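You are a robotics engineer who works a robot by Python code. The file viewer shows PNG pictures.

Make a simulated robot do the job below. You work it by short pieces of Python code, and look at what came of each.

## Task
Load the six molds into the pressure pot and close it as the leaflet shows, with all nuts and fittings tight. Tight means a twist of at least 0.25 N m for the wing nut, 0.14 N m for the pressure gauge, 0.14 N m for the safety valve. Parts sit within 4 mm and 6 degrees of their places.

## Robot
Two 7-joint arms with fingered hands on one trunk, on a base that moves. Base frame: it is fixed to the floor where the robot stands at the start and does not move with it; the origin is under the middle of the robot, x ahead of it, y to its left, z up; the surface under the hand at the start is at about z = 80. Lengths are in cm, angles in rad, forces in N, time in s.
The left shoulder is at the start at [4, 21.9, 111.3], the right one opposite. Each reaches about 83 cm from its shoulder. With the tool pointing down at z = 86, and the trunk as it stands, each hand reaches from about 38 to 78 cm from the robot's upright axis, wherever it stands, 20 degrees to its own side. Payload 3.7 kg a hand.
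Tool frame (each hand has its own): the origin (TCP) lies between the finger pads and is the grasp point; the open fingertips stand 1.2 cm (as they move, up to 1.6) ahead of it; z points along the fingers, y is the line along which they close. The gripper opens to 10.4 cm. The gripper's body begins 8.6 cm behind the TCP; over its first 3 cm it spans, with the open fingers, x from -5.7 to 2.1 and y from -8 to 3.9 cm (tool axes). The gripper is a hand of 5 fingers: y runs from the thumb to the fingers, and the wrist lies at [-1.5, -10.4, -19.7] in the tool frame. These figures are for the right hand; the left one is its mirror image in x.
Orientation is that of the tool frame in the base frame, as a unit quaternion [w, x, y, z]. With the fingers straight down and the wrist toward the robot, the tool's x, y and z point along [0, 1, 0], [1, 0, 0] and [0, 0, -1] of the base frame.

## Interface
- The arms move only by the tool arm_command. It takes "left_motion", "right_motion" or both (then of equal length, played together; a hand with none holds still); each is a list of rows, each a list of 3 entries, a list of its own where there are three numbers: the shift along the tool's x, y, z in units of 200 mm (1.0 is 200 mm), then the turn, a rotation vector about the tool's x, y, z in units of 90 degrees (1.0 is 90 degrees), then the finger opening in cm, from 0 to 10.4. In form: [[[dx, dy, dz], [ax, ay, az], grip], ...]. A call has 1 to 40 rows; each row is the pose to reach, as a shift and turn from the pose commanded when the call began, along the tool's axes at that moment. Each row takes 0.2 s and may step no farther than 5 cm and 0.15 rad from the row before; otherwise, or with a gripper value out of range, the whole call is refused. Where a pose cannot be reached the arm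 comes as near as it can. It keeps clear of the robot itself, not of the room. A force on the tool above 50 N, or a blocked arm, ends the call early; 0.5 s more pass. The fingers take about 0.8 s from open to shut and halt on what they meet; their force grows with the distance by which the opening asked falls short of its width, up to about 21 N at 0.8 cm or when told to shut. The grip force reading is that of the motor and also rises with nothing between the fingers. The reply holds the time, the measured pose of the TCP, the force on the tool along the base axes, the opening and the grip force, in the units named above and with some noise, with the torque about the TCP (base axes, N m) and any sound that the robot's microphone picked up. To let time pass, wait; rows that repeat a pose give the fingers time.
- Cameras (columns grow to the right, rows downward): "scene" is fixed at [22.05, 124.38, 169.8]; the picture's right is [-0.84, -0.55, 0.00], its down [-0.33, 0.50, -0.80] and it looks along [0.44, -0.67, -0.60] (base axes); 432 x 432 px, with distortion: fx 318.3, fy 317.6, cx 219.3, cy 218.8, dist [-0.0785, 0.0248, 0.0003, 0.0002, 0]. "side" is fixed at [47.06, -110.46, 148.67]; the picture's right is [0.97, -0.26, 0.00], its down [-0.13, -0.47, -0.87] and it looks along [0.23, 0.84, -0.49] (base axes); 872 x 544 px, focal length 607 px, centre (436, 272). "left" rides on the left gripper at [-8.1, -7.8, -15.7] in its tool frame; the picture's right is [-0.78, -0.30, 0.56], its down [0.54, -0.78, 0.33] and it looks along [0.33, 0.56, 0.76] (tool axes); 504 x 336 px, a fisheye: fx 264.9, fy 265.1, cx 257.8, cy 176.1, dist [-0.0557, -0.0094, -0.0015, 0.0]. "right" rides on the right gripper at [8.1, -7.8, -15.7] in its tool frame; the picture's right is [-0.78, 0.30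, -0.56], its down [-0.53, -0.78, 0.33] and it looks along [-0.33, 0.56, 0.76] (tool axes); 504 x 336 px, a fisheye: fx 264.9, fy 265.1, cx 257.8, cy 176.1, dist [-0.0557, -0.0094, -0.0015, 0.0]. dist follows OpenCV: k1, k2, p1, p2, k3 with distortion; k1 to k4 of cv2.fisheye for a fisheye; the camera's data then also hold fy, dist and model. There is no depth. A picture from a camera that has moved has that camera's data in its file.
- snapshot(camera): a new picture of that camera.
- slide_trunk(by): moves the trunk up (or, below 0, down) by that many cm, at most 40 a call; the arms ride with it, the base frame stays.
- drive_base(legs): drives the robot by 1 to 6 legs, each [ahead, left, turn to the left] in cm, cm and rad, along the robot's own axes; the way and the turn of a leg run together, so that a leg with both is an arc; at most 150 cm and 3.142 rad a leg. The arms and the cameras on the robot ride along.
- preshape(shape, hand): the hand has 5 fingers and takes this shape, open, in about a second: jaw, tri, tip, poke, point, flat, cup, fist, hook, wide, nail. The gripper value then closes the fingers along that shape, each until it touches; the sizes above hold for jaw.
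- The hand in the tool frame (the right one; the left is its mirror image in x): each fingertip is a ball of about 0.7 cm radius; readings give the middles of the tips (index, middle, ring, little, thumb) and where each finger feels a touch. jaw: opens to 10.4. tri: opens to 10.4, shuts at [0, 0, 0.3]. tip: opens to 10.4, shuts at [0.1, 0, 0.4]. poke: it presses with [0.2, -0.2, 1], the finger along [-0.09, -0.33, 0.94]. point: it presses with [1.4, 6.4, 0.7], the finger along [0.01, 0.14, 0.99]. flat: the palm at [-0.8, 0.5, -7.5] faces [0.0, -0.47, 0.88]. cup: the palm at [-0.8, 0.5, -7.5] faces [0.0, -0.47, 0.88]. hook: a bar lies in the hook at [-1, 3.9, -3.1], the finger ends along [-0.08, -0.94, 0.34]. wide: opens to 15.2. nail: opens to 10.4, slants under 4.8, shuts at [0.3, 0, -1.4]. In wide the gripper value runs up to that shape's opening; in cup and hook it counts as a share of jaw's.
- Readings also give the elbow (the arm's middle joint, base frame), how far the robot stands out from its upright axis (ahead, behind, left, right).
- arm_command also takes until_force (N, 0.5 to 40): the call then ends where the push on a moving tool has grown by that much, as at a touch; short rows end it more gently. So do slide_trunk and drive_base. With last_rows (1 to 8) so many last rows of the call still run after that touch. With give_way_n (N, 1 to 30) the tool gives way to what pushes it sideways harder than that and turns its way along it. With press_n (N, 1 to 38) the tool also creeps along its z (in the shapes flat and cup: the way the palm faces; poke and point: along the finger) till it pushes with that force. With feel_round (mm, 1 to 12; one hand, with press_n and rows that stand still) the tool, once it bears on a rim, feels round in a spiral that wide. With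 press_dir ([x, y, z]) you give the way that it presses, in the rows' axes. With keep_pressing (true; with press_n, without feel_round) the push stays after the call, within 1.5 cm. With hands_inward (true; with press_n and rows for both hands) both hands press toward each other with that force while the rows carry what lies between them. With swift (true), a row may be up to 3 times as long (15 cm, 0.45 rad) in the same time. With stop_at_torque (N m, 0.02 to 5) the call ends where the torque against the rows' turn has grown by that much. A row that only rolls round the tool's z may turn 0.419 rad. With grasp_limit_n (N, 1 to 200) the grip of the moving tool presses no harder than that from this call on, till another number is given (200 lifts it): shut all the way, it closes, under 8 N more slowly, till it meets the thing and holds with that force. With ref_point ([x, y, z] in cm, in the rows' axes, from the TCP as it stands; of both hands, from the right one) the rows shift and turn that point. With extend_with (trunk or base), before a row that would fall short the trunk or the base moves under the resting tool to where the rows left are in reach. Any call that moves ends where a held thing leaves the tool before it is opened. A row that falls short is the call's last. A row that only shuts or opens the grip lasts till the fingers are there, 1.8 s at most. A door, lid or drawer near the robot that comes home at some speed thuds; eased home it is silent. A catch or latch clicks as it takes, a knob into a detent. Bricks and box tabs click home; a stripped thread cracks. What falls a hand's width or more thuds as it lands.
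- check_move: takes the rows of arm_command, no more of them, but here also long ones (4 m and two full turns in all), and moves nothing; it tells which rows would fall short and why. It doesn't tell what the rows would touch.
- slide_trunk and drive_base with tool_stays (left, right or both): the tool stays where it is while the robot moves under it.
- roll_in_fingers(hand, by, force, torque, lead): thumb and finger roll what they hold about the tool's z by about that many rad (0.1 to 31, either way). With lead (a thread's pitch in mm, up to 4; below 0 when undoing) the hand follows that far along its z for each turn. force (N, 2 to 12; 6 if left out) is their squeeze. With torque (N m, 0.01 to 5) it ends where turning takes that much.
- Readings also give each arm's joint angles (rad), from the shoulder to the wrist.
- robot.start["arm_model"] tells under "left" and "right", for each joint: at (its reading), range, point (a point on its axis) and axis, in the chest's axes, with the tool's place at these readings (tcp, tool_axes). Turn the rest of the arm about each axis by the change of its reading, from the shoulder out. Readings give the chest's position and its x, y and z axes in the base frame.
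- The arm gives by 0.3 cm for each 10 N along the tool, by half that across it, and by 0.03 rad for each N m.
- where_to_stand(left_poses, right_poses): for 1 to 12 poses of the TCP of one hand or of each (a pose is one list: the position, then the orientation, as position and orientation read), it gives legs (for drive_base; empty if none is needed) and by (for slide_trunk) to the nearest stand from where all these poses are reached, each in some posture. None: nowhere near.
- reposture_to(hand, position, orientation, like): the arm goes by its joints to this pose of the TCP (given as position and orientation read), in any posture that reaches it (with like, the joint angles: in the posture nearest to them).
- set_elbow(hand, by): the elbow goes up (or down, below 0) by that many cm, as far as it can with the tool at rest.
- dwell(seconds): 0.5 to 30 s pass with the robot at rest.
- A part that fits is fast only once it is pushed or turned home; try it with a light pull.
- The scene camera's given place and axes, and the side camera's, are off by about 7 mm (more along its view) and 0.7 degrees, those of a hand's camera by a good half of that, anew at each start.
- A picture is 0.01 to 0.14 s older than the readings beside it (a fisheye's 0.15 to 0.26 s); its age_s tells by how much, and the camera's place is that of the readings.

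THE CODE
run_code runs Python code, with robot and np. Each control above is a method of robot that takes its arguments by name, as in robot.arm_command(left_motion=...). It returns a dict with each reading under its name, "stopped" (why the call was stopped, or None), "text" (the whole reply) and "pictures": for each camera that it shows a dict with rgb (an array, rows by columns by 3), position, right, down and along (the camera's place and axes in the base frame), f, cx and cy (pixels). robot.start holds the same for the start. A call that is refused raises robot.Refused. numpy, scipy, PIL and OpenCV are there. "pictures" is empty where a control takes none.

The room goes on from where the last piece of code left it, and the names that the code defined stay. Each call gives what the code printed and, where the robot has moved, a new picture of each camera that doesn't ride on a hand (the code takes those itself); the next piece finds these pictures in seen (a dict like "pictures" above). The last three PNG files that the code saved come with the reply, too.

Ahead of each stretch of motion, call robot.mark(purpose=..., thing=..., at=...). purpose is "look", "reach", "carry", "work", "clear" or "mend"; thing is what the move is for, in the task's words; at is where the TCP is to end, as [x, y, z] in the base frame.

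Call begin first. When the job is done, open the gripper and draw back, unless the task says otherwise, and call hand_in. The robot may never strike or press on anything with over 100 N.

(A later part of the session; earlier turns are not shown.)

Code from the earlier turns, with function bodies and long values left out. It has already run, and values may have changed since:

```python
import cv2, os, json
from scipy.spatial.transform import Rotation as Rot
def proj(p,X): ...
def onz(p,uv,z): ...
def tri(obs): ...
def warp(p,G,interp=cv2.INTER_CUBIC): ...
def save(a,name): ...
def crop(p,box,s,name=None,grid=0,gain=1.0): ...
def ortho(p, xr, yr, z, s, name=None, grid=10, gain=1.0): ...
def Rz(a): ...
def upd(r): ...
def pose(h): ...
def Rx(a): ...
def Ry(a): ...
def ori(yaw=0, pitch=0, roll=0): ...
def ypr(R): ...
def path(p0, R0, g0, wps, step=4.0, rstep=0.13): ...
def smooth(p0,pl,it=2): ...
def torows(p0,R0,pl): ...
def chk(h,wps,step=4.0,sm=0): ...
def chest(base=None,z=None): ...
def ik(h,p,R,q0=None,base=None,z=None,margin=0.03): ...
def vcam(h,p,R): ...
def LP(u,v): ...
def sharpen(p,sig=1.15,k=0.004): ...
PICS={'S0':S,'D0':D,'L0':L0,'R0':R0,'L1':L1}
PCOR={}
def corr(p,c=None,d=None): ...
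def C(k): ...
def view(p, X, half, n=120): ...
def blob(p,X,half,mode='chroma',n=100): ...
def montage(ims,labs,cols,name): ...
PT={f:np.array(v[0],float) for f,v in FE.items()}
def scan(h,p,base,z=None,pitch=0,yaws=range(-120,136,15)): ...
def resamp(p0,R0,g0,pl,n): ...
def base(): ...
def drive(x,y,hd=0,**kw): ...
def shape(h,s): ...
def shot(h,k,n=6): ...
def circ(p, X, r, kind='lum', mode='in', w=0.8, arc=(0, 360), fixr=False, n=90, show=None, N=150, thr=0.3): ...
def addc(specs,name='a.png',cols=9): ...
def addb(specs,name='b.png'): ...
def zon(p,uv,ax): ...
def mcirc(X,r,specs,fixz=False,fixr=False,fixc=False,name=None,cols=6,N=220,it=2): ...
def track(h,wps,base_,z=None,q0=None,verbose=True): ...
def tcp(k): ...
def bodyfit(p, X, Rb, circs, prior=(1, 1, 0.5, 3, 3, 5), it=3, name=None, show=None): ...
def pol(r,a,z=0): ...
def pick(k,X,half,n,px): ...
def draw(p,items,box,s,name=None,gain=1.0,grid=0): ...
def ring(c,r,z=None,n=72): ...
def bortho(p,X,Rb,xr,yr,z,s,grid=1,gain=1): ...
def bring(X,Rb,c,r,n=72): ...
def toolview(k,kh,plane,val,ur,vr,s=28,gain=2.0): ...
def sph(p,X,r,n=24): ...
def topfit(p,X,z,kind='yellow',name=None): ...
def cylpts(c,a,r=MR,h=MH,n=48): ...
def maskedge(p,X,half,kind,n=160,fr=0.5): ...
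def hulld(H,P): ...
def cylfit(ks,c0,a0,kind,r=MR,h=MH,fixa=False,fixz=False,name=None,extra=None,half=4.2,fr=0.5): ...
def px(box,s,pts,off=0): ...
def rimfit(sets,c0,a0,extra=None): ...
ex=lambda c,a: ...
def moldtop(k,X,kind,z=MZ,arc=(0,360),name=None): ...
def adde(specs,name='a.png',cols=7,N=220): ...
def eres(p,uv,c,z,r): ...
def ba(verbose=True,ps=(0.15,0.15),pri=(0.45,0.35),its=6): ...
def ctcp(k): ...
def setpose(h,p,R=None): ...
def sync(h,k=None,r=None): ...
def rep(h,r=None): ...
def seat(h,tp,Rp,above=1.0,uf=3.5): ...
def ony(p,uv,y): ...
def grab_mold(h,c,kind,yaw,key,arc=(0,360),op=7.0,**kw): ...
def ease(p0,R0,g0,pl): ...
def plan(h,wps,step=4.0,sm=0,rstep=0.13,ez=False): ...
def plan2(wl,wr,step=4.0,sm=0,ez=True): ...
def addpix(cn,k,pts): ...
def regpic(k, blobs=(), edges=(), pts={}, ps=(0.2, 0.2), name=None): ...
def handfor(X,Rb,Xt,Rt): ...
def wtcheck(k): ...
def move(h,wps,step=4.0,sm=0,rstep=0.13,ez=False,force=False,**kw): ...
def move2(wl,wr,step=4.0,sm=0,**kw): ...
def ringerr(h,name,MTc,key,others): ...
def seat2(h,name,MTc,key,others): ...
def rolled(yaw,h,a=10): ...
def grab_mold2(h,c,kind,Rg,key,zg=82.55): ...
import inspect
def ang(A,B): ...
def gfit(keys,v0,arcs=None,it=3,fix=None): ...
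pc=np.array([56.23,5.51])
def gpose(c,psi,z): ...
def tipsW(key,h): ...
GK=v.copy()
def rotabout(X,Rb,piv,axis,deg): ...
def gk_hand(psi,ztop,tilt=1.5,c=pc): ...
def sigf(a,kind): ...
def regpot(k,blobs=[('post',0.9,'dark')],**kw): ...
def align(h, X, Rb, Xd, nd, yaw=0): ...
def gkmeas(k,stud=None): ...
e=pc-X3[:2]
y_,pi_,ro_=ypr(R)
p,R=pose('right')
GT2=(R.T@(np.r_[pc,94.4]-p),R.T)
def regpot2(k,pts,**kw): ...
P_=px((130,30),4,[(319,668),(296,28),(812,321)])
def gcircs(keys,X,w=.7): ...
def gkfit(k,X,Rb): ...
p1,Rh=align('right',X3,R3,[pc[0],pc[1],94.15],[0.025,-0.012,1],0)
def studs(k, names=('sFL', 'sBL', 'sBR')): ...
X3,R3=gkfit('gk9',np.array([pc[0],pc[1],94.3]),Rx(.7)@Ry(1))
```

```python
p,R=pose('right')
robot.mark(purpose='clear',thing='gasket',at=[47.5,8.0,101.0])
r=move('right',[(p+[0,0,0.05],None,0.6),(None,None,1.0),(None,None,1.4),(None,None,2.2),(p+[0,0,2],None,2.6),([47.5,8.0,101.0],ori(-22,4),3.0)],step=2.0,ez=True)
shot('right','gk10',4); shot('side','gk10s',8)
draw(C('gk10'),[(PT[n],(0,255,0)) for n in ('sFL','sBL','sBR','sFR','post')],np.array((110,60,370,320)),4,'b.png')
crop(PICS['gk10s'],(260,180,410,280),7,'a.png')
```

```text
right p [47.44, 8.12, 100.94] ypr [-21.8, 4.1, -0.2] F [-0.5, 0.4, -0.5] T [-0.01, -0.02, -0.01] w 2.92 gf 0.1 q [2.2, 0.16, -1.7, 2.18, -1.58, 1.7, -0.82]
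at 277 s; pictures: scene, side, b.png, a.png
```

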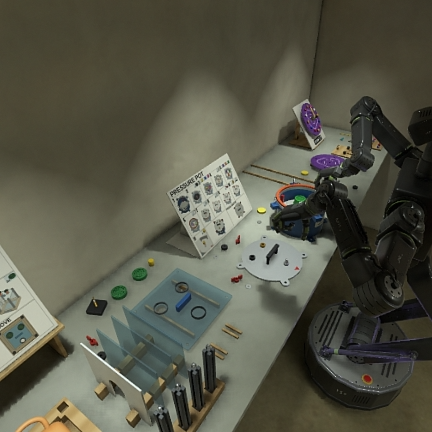

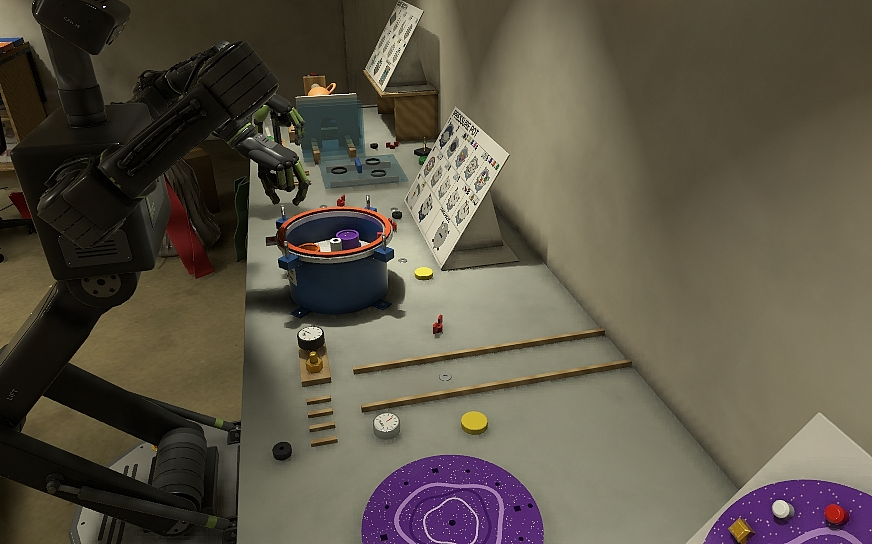

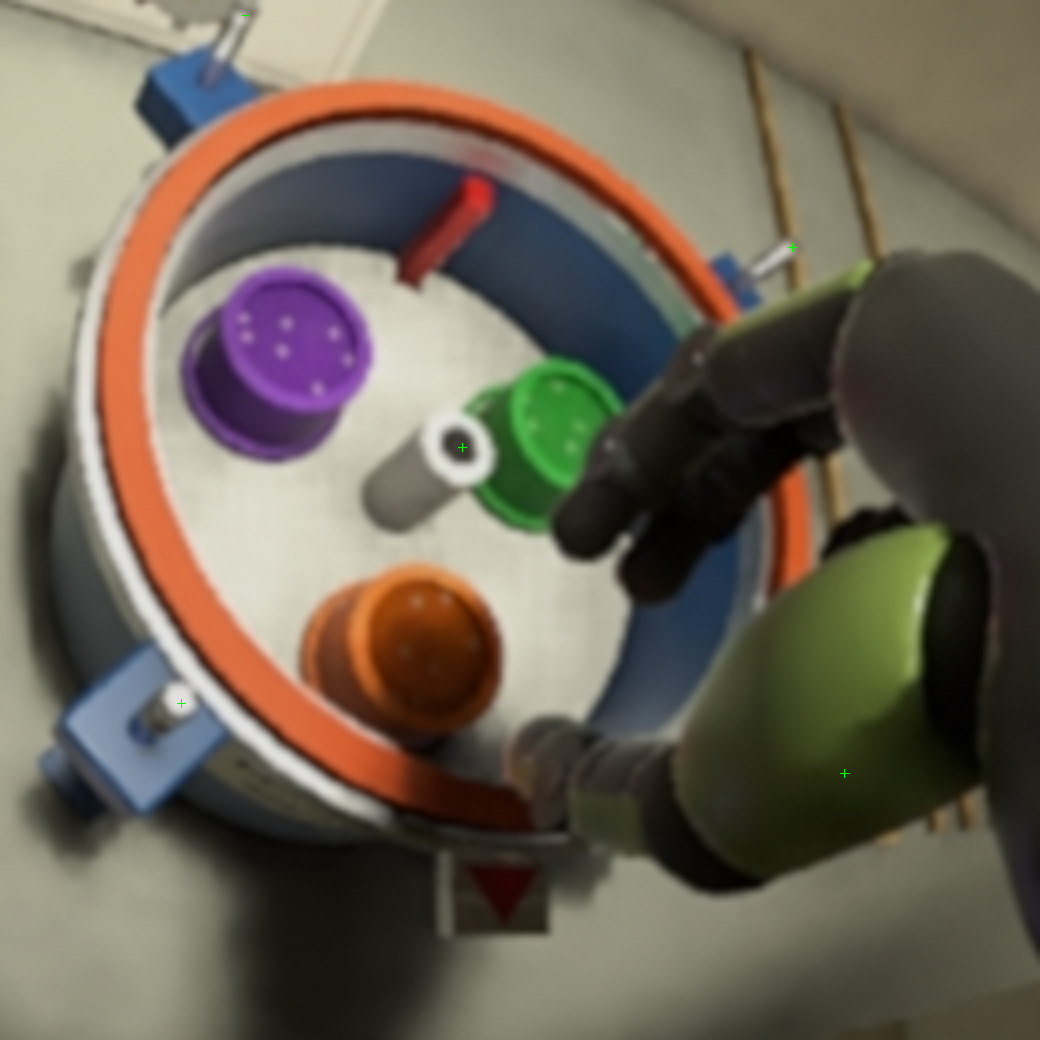

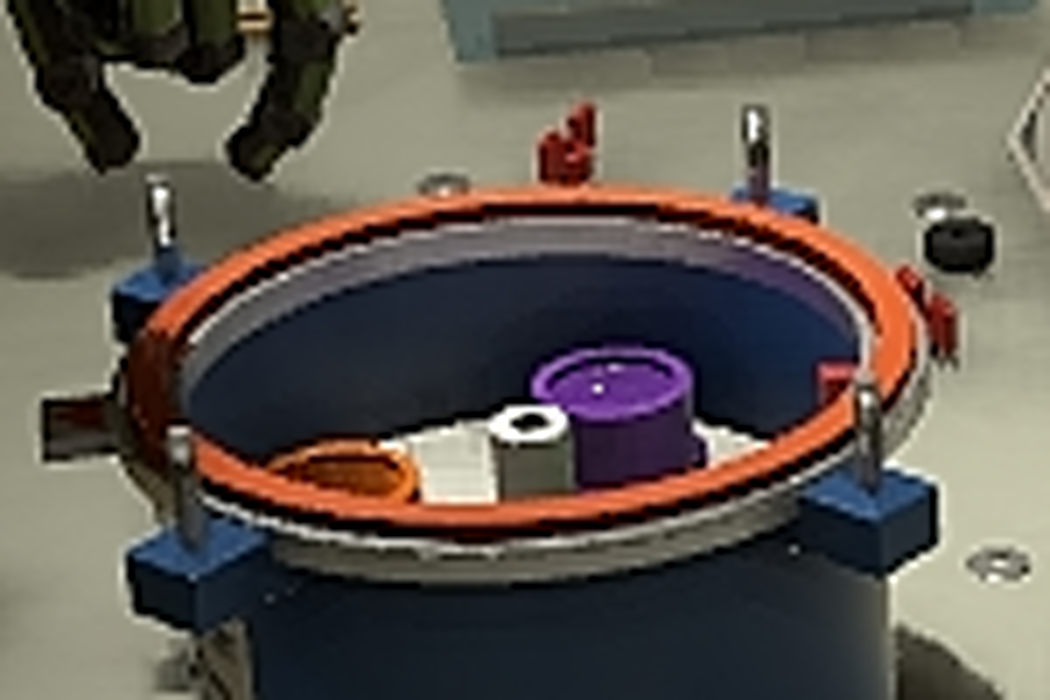

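```python
P_=px((110,60),4,[(180,700),(243,15),(791,248)])
regpot2('gk10',dict(zip(['sFL','sBL','sBR'],P_)),ps=(0.3,0.3))
X3,R3=gkfit('gk10',np.array([pc[0],pc[1],94.1]),np.eye(3))
# side picture alone, against the same fit on the sticks
Xs,Rs=bodyfit([C('gk10s')],X3,R3,gcircs(['gk10s'],X3,.6),prior=(2,0.05,2,10,10,0.1),it=3)
Xs,Rs=bodyfit([C('grvs')],np.array([91.8,-31.6,81.96]),np.eye(3),gcircs(['grvs'],GK,.6),prior=(2,0.05,2,10,10,0.1),it=3)
```

```text
gk10 pcor [0.09, -0.02, -0.11, 0.13, 0.07, 0.01] {'post': 0.7, 'sFL': 0.1, 'sBL': 0.4, 'sBR': 1.0, 'mPo': 0.4, 'mGO': 0.5} true tcp [47.41, 8.18, 101.03]
body [56.42  5.55 94.23] zyx [-0.   0.3 -0. ] [(40, 0.02, 0.03), (33, 0.05, 0.05), (33, -0.07, 0.07), (40, -0.17, 0.17), (65, 0.04, 0.07), (34, 0.16, 0.16), (60, -0.09, 0.1), (56, -0.27, 0.27)]
centre error [0.19 0.04] normal [0.004 0.    1.   ]
body [56.55  6.5  93.78] zyx [0.  0.3 0.3] [(65, 0.05, 0.09), (37, 0.15, 0.15), (60, -0.08, 0.1), (57, -0.18, 0.18)]
body [ 91.8 -31.6  81.9] zyx [-0.   0.1 -0.1] [(70, 0.02, 0.04), (61, 0.11, 0.11), (70, -0.04, 0.04), (53, -0.06, 0.06)]
at 277 s; pictures: a.png, b.png
```

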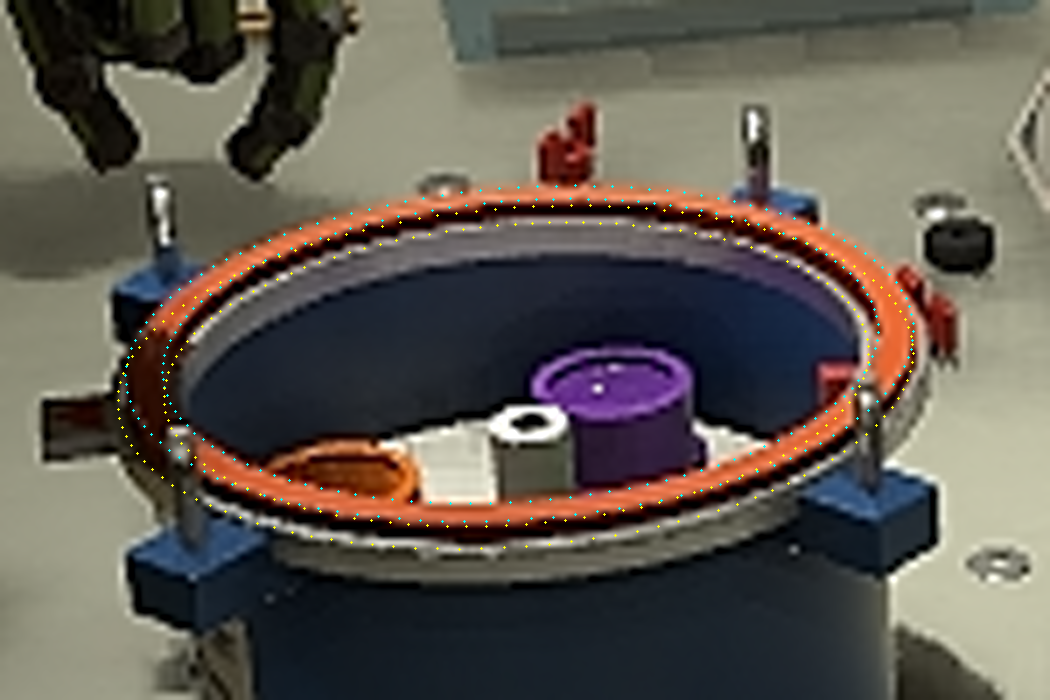

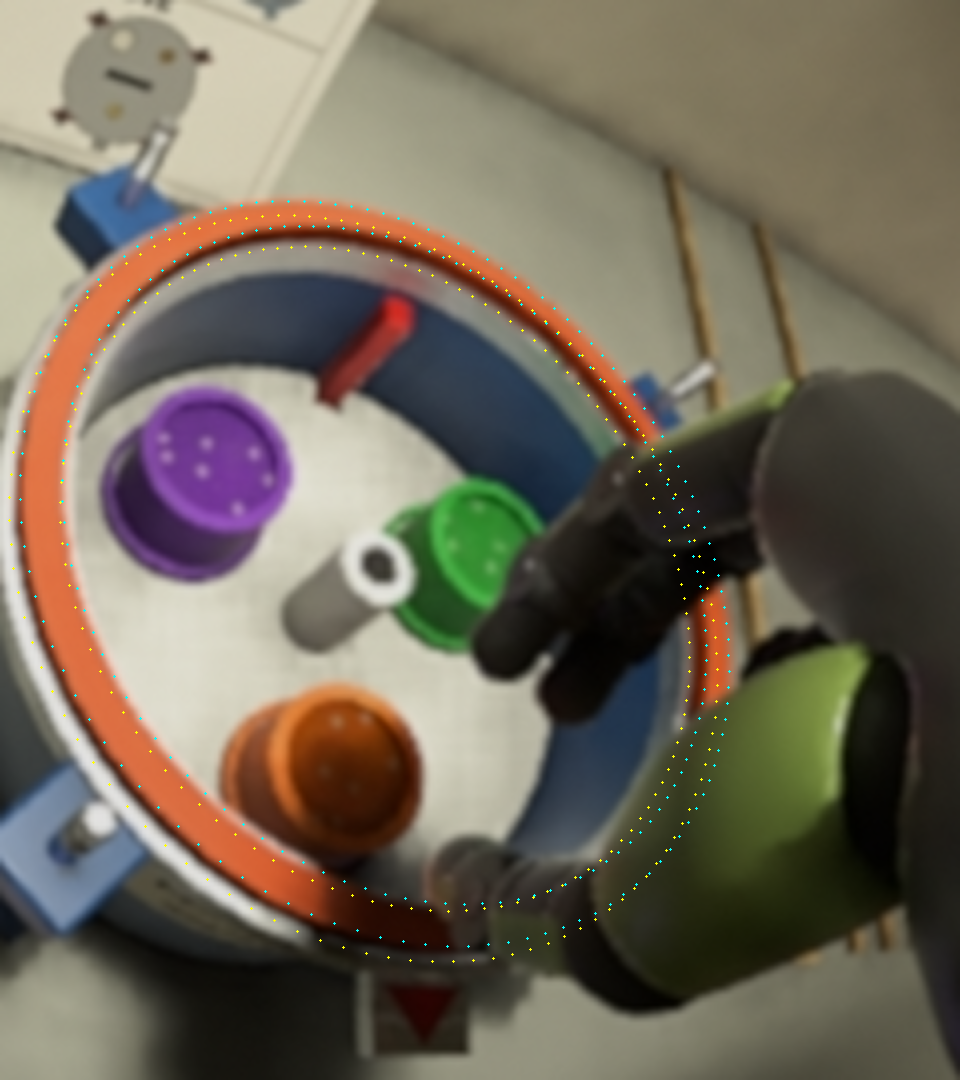

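```python
def unroll(c,X,Rb,r,th,zr=(-1.6,0.6),n=110):
    t=np.radians(np.linspace(*th,400)); z=np.linspace(zr[1],zr[0],n)
    G=np.stack([r*np.cos(t)[None]+0*z[:,None],r*np.sin(t)[None]+0*z[:,None],z[:,None]+0*t[None]],-1)
    a=np.ascontiguousarray(np.clip(warp(c,X+G@Rb.T)*1.3,0,255).astype(np.uint8))
    for zz in (0,-0.5,-1.0): y=int((zr[1]-zz)/(zr[1]-zr[0])*(n-1)); a[y,::8]=(0,255,255)
    return a
Xa=np.array([57.0,7.72,98.16]); Ra=Rot.from_euler('ZYX',[2.4,2.5,2.1],degrees=True).as_matrix()
rows=[np.concatenate([unroll(C('gk5s'),Xa,Ra,10.46,(40,120)),unroll(C('gk10s'),X3,R3,10.46,(40,120))],1),
np.concatenate([unroll(C('gk5s'),Xa,Ra,11.5,(220,310)),unroll(C('gk10s'),X3,R3,11.5,(220,310))],1),
np.concatenate([unroll(C('gk5'),Xa,Ra,10.46,(-40,50)),unroll(C('gk10'),X3,R3,10.46,(-40,50))],1),
np.concatenate([unroll(C('gk5'),Xa,Ra,11.5,(80,170)),unroll(C('gk10'),X3,R3,11.5,(80,170))],1),
np.concatenate([unroll(C('gr0'),np.r_[pc,93.5],np.eye(3),10.32,(230,310)),unroll(C('gr1b'),np.r_[pc,93.5],np.eye(3),11.9,(230,310))],1)]
save(cv2.resize(np.concatenate(rows,0),None,fx=1.3,fy=1.6),'a.png')
```

```text
at 277 s; pictures: a.png
```

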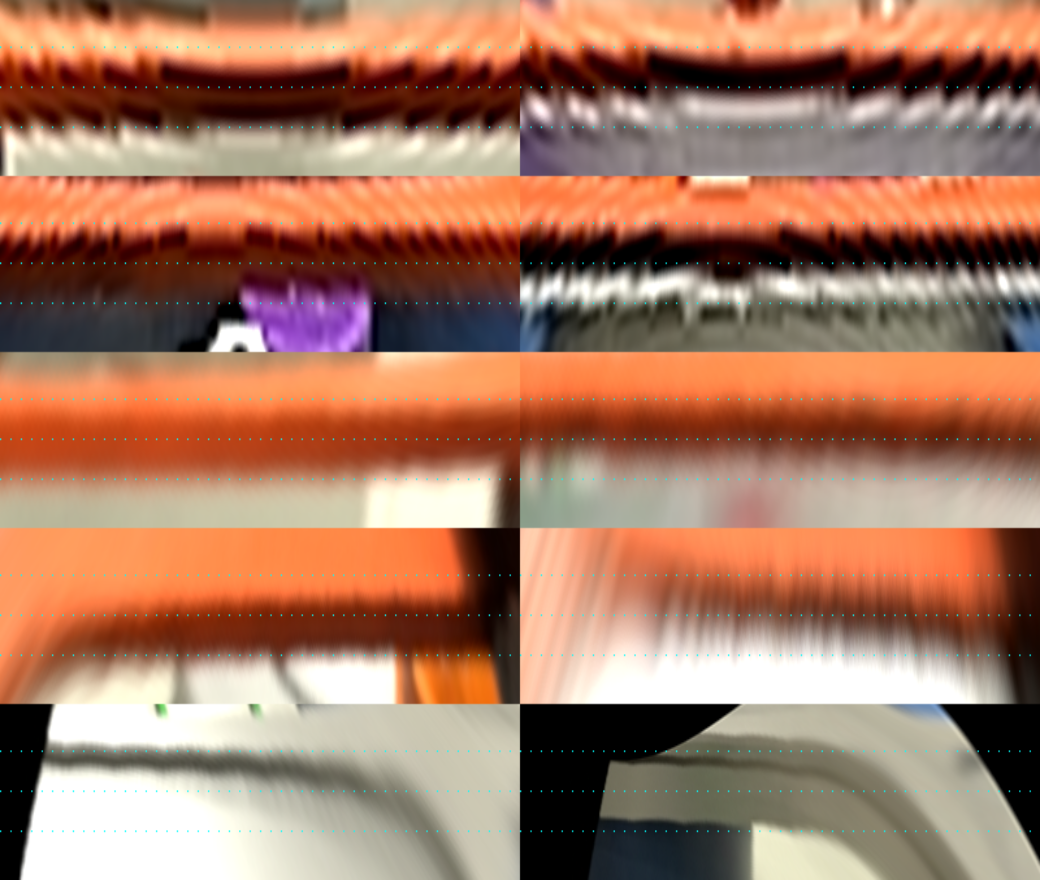

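```python
shot('left','ld0',6); shot('scene','ld0c',8)
save(cv2.resize(PICS['ld0']['rgb'],None,fx=2,fy=2,interpolation=cv2.INTER_CUBIC),'a.png')
ortho(C('ld0'),(40,80),(16,58),80.7,24,'b.png',grid=5)
crop(PICS['ld0c'],(225,225,315,300),11,'c.png')
for k,p_ in PICS.items():
    if p_['name'] in('left','right'):
        uv=proj(p_,np.array([[56.3,34,83]]))
        if np.isfinite(uv).all() and (uv[0]>[40,20]).all() and (uv[0]<[464,316]).all(): print(k,np.round(uv[0]).tolist(),np.round(p_['position']).tolist(),end=' | ')
```

```text
L0 [273.0, 237.0] [37.0, 11.0, 131.0] | L2 [352.0, 182.0] [38.0, 32.0, 124.0] | L6 [248.0, 63.0] [39.0, 61.0, 104.0] | Lba [228.0, 38.0] [39.0, 62.0, 98.0] | Lbb [225.0, 40.0] [39.0, 61.0, 98.0] | L10 [146.0, 243.0] [56.0, -10.0, 110.0] | L11 [217.0, 282.0] [53.0, 1.0, 119.0] | L12 [217.0, 281.0] [53.0, 1.0, 119.0] | L13 [330.0, 252.0] [44.0, 32.0, 119.0] | L14 [132.0, 246.0] [56.0, -10.0, 107.0] | L15 [326.0, 252.0] [44.0, 32.0, 119.0] | L24 [387.0, 220.0] [48.0, 34.0, 119.0] | Roa [55.0, 216.0] [49.0, -36.0, 96.0] | Rob [54.0, 215.0] [48.0, -36.0, 96.0] | grv [89.0, 23.0] [46.0, 5.0, 113.0] | ld0 [358.0, 172.0] [40.0, 34.0, 118.0] |
at 277 s; pictures: a.png, b.png, c.png
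```

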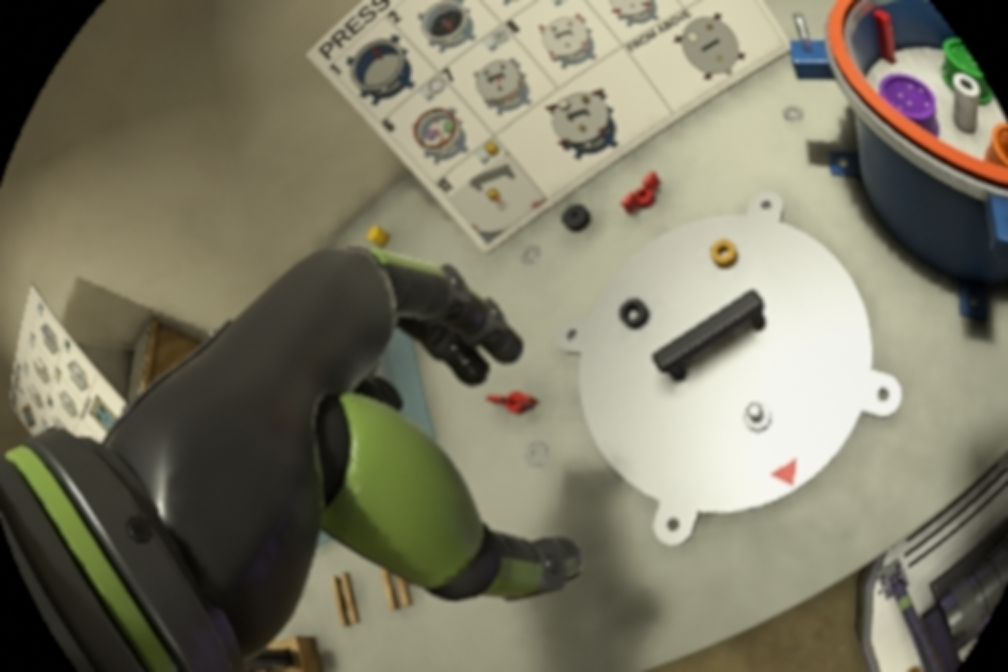

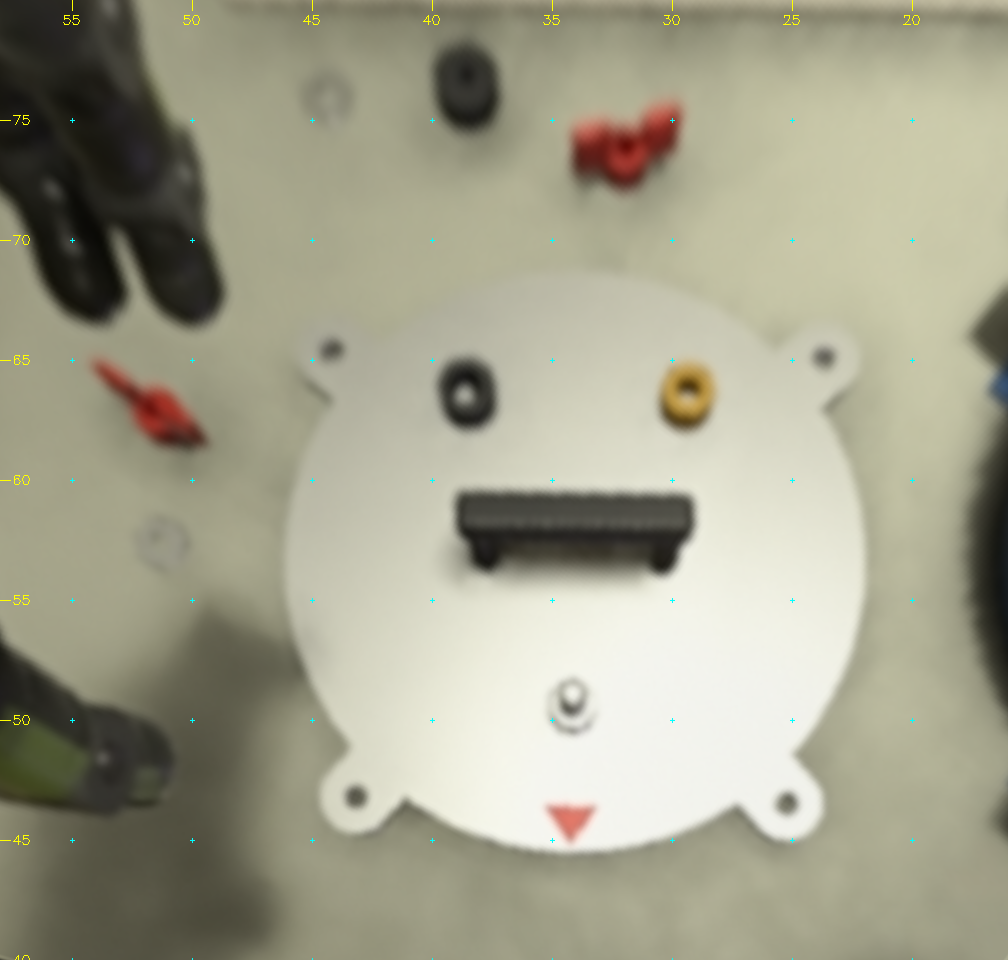

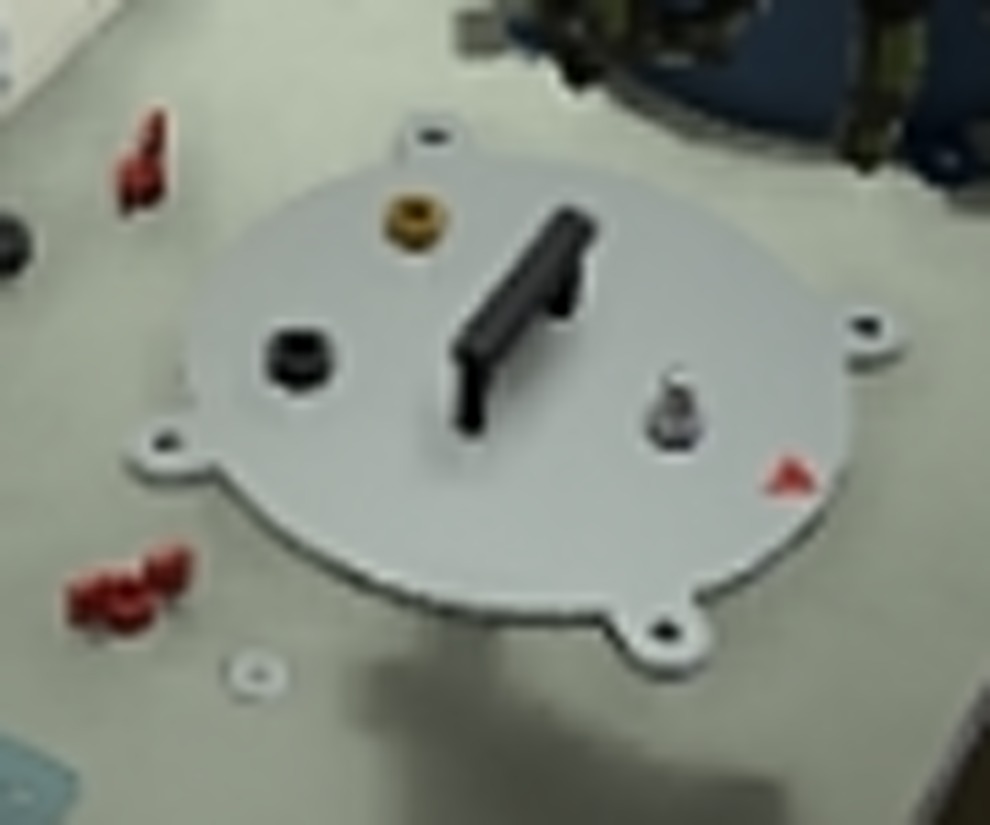

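```python
ims=[];labs=[]
for k in ['ld0','L24','L13','L11','L10','L6','Lba','ld0c']:
    a,G_=view(C(k),[56.4,34,83],6.5,300); ims.append(np.ascontiguousarray(np.clip(a*1.2,0,255).astype(np.uint8))); labs.append(k)
montage(ims,labs,4,'a.png')
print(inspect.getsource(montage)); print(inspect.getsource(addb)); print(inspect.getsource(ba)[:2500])
```

```text
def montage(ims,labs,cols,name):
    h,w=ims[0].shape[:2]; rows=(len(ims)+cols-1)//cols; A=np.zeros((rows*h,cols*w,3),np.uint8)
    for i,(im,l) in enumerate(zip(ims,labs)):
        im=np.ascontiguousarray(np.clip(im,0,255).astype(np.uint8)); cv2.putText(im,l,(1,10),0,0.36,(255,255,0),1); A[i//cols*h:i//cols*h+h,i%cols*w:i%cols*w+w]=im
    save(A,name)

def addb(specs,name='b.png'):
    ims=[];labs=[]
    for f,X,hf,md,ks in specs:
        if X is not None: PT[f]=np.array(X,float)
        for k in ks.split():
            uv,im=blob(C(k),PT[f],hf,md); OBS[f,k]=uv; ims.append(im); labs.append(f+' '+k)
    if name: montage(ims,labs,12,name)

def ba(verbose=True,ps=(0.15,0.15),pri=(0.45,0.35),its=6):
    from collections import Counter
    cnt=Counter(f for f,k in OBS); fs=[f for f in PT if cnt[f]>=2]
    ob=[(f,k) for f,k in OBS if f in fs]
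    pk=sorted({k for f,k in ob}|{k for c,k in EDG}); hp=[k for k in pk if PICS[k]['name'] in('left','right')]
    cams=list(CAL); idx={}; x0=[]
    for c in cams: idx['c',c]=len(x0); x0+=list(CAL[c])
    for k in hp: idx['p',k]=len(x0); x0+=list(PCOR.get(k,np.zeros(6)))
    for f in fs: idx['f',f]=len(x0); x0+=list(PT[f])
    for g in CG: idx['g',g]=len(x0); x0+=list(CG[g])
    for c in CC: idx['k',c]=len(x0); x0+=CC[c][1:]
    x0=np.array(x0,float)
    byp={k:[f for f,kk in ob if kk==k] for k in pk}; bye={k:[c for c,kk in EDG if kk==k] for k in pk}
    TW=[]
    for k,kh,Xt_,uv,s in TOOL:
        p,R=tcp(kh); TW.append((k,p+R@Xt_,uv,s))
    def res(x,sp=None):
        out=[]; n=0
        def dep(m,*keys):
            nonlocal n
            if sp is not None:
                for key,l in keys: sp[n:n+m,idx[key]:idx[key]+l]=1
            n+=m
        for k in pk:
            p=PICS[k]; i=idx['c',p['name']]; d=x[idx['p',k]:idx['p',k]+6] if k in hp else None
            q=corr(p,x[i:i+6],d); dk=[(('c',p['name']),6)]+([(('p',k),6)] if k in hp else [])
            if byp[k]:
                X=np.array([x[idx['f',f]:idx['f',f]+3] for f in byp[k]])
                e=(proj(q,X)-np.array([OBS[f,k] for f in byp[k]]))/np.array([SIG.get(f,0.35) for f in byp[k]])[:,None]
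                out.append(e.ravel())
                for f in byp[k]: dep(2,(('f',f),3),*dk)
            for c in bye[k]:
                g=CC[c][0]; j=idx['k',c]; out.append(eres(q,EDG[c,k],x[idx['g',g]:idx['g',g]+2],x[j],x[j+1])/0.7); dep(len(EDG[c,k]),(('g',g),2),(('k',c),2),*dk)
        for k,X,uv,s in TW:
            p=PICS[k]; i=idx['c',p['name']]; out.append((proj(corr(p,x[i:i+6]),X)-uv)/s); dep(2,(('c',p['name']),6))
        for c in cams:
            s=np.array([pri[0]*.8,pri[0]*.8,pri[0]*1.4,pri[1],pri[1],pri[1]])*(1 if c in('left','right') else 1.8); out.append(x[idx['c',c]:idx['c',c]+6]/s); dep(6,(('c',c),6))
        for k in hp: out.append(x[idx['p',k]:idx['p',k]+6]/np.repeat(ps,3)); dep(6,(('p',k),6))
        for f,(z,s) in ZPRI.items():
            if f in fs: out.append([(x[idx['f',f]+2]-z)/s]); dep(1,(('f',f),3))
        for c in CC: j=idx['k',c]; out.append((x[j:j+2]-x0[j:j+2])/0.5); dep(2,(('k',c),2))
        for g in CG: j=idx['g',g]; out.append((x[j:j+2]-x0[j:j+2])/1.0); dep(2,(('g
at 277 s; pictures: a.png
```

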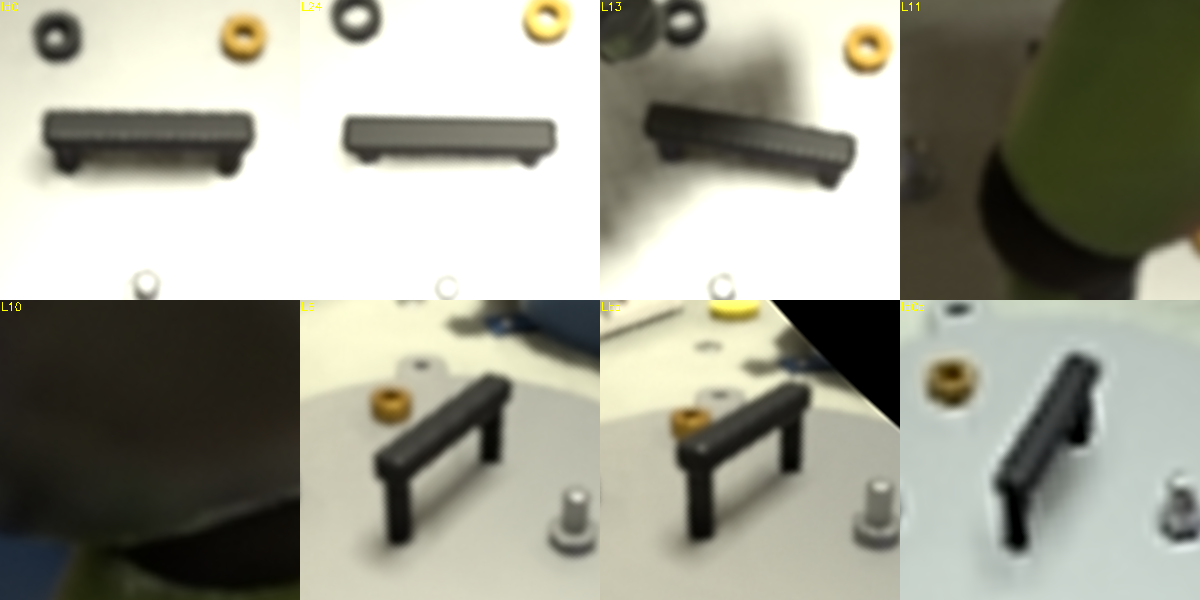

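```python
def vpt(k,X,half,n,xy):
    c=C(k); a,G_=view(c,X,half,n); Xc=G_[0,0]+(G_[0,-1]-G_[0,0])*xy[0]/(n-1)+(G_[-1,0]-G_[0,0])*xy[1]/(n-1); return (c,proj(c,Xc))
HB,res=tri([vpt(k,[56.4,34,83],6.5,300,xy) for k,xy in [('L24',(150,135)),('Lba',(145,125)),('L6',(143,127)),('ld0c',(147,124)),('ld0',(149,130))]]); print(HB,res)
NP_,res=tri([vpt(k,[56.4,34,83],6.5,300,xy) for k,xy in [('L24',(147,287)),('Lba',(281,186)),('L6',(276,195)),('ld0',(146,282))]]); print('nipple top',NP_,res)
ims=[];labs=[]; HO={}
for n,X in [('h1',(64.94,23.66)),('h2',(46.38,25.22)),('h3',(46.7,43.2)),('h4',(65.3,44.1))]:
    o=[]
    for k in ['ld0','L24','L13','L15','L2']:
        c=C(k); uv,im=blob(c,[*X,80.7],0.95,'dark'); ims.append(im); labs.append(n+k); o.append(onz(c,uv,80.7)[:2])
    print(n,np.round(o,2).tolist()); HO[n]=np.array(o)
montage(ims,labs,10,'a.png')
print([np.round(PT[s],2) for s in ('sBR','sFR','sFL','sBL')])
```

```text
[56.69196543 33.96546006 84.15591946] [array([0.3, 0.4]), array([-0.6, -0.2]), array([-0.3, -0.8]), array([-0.4,  0.3]), array([0.6, 0.3])]
nipple top [50.37315114 34.10041911 82.92392004] [array([0.5, 0.8]), array([-1.3,  0.5]), array([-0.5,  0.3]), array([0.7, 0.5])]
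h1 [[65.11, 23.67], [65.1, 23.62], [64.96, 23.63], [64.95, 23.6], [64.92, 23.66]]
h2 [[46.54, 25.22], [46.55, 25.23], [46.39, 25.23], [46.37, 25.21], [46.39, 25.19]]
h3 [[46.81, 43.18], [46.85, 43.13], [46.57, 43.61], [46.52, 43.65], [46.66, 43.1]]
h4 [[65.43, 44.18], [65.49, 44.17], [65.01, 44.64], [64.98, 44.71], [65.22, 44.15]]
[array([64.8 , -4.86, 96.4 ]), array([46.2 , -3.33, 96.53]), array([46.48, 14.6 , 96.51]), array([65.04, 15.64, 96.38])]
at 277 s; pictures: a.png
```

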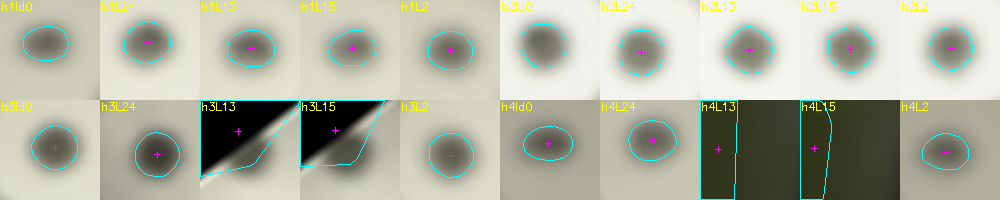

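```python
b_=base(); pl,Rl=pose('left'); LC=np.array([56.42,34.02,80.7])
track('left',[(pl,Rl),([56.45,34,90],ori(-.8)),([56.45,34,84.3],ori(-.8)),([56.45,33,103],ori(-.8)),([56.3,5.5,103],ori(-.8)),([56.3,5.5,98.4],ori(-.8))],b_)
p,R=pose('right')
track('right',[(p,R),([54,-8,103],ori(-20)),([66,-26,96],ori(-20)),([70,-29.6,79],ori(-20))],b_)
print(robot.start['arm_model']['left']['range'])
```

```text
l [47.8, 41.7, 102.6] [-0.0, -0.0, -0.0] err 0.0 [2.02, 1.58, -1.52, 2.38, 1.48, -1.47, 0.8] el [18.0, 63.0, 112.0]
   l [56.4, 34.0, 90.0] [-1.0, -0.0, 0.0] err 0.0 [1.69, 1.2, -1.75, 2.26, 0.97, -1.2, 1.18] el [30.0, 60.0, 112.0]
   l [56.4, 34.0, 84.3] [-1.0, -0.0, 0.0] err 0.0 [1.55, 1.18, -1.82, 2.23, 0.78, -1.11, 1.27] el [31.0, 60.0, 110.0]
   l [56.4, 33.0, 103.0] [-1.0, -0.0, 0.0] err 0.0 [1.95, 1.13, -1.56, 2.18, 1.34, -1.44, 1.05] el [31.0, 59.0, 117.0]
   l [56.3, 5.5, 103.0] [-1.0, -0.0, 0.0] err 0.0 [1.95, 0.23, -1.57, 1.86, 1.31, -1.58, 1.62] el [46.0, 36.0, 123.0]
   l [56.3, 5.5, 98.4] [-1.0, -0.0, 0.0] err 0.0 [1.88, 0.23, -1.64, 1.91, 1.21, -1.54, 1.69] el [47.0, 36.0, 120.0]
   r [47.4, 8.1, 100.9] [-22.0, 4.0, -0.0] err 0.0 [2.19, 0.17, -1.72, 2.18, -1.6, 1.7, -0.82] el [43.0, -16.0, 129.0]
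   r [54, -8, 103] [-20.0, -0.0, 0.0] err 0.0 [2.21, 0.8, -1.82, 2.24, -1.73, 1.58, -1.41] el [36.0, -34.0, 124.0]
   r [66, -26, 96] [-20.0, -0.0, 0.0] err 0.0 [2.02, 1.11, -2.0, 1.81, -1.96, 1.19, -2.0] el [31.0, -40.0, 117.0]
   r [70.0, -29.6, 79.0] [-20.0, -0.0, 0.0] err 0.0 [1.65, 0.99, -2.09, 1.52, -2.19, 0.78, -1.88] el [35.0, -38.0, 111.0]
[[-1.15192, 2.96706], [-0.40143, 2.56563], [-2.56563, 2.56563], [0.03491, 2.51327], [-2.86234, 2.86234], [-2.00713, 2.00713], [-3.00197, 3.00197]]
at 277 s; pictures: none, as the robot has not moved
```

```python
robot.mark(purpose='reach',thing='lid',at=[56.45,34.0,84.3])
r=move2([([54,36.5,98],ori(-.8),5.5),([56.45,34,88.6],ori(-.8),4.5)],[([54,-7,103],ori(-20,2),3),([64,-25,97],ori(-20),3)],step=4,sm=2)
shot('left','ld1',4); shot('right','rw0',4)
c=C('ld1'); its=[(np.array([[56.45+dx,34+dy,84.7] for dx in (-.7,.7) for dy in np.linspace(-4.4,4.4,20)]),(0,255,255))]+[(np.r_[HO[n][4],80.7],(255,0,255)) for n in HO]
draw(c,its,np.array((150,30,440,330)),3,'a.png')
save(cv2.resize(PICS['rw0']['rgb'],None,fx=2,fy=2,interpolation=cv2.INTER_CUBIC),'b.png')
```

```text
left p [56.31, 33.95, 88.87] ypr [-1.0, 0.3, -0.1] F [-0.4, -0.4, -0.1] T [-0.03, -0.02, 0.01] w 4.63 gf 0.1 q [1.66, 1.23, -1.77, 2.29, 0.91, -1.18, 1.2]
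right p [63.9, -25.15, 97.03] ypr [-20.1, 0.2, -0.1] F [-0.9, 0.3, -0.2] T [0.01, 0.06, 0.02] w 2.92 gf 0.0 q [2.04, 1.14, -1.96, 1.92, -1.97, 1.26, -1.96]
at 281 s; pictures: scene, side, a.png, b.png
```

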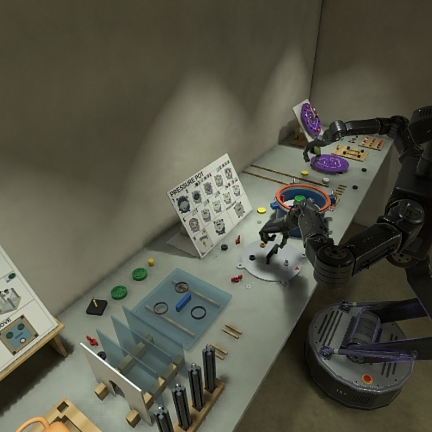

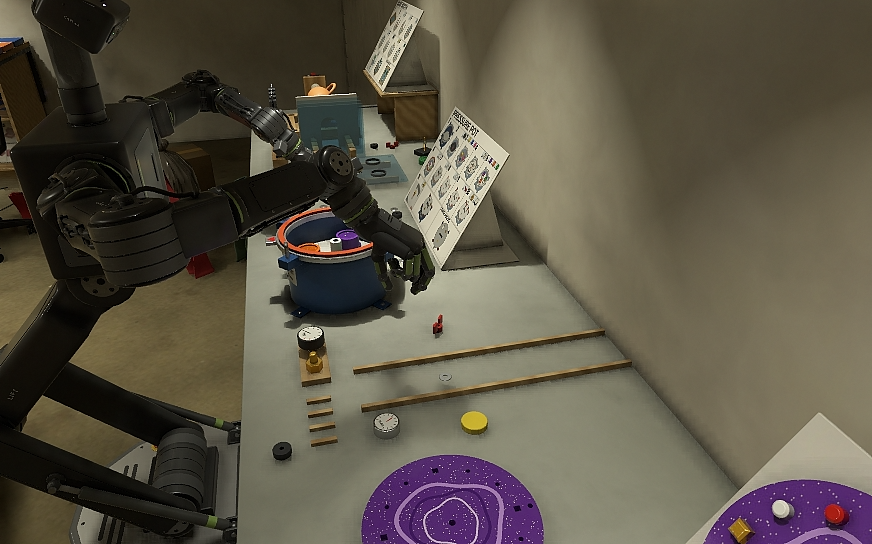

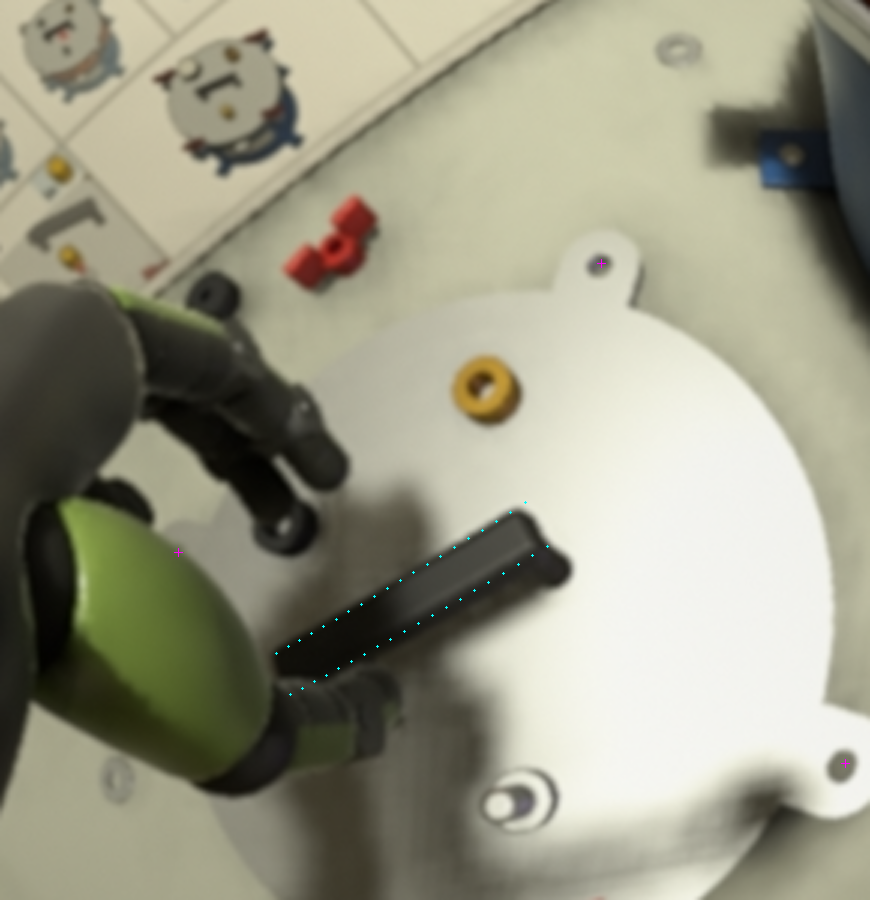

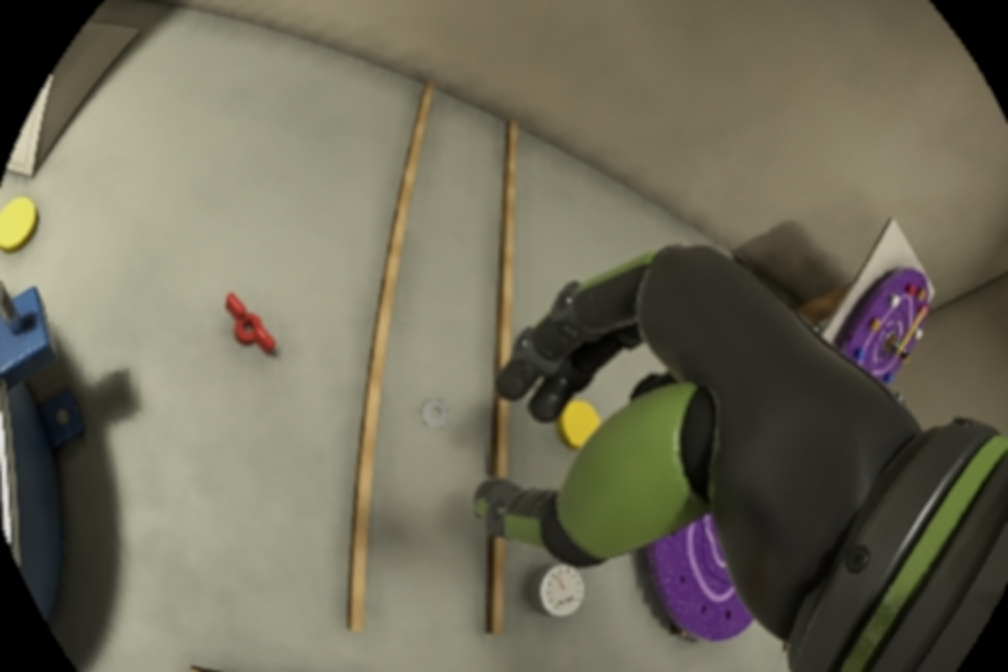

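```python
c=C('ld1'); o=[]
for n in ('h1','h2'):
    uv,im=blob(c,[*HO[n][4],80.7],0.95,'dark'); o.append(onz(c,uv,80.7)[:2]-HO[n][4])
print(np.round(o,2)); off=np.mean(o,0)
r=move('left',[([56.42+off[0],34.02+off[1],84.35],ori(-.8),3.0)],step=1.3,ez=True)
shot('left','ld2',4); c=C('ld2'); o=[]
for n in ('h1','h2'):
    uv,im=blob(c,[*HO[n][4],80.7],0.95,'dark'); o.append(onz(c,uv,80.7)[:2]-HO[n][4])
print(np.round(o,2)); off=np.mean(o,0); p,R=tcp('ld2'); print('lid centre in tool',R.T@(LC+np.r_[off,0]-p))
T_=tipsW('ld2','left'); print(np.round(T_,2))
its=[(np.array([[56.42+off[0]+dx,34+off[1]+dy,84.65] for dx in (-.7,.7) for dy in np.linspace(-4.3,4.3,20)]),(0,255,255))]+[(sph(c,T_[i],0.7,20),(255,255,0)) for i in (0,1,4)]
draw(c,its,np.array((190,140,370,300)),5,'a.png',gain=1.5)
```

```text
[[ 0.01  0.1 ]
 [-0.01  0.14]]
left p [56.51, 34.22, 84.2] ypr [-0.6, -0.1, 0.3] F [-0.1, 0.4, 0.0] T [-0.02, -0.01, 0.02] w 3.17 gf 0.1 q [1.54, 1.21, -1.81, 2.25, 0.76, -1.12, 1.27]
[[-0.06  0.13]
 [ 0.01  0.2 ]]
lid centre in tool [-0.0650642  -0.04776212  3.50301397]
[[58.8  33.2  83.78]
 [58.75 35.05 83.79]
 [55.89 36.73 89.65]
 [55.72 37.81 90.4 ]
 [54.12 34.3  83.89]]
at 283 s; pictures: scene, side, a.png
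```

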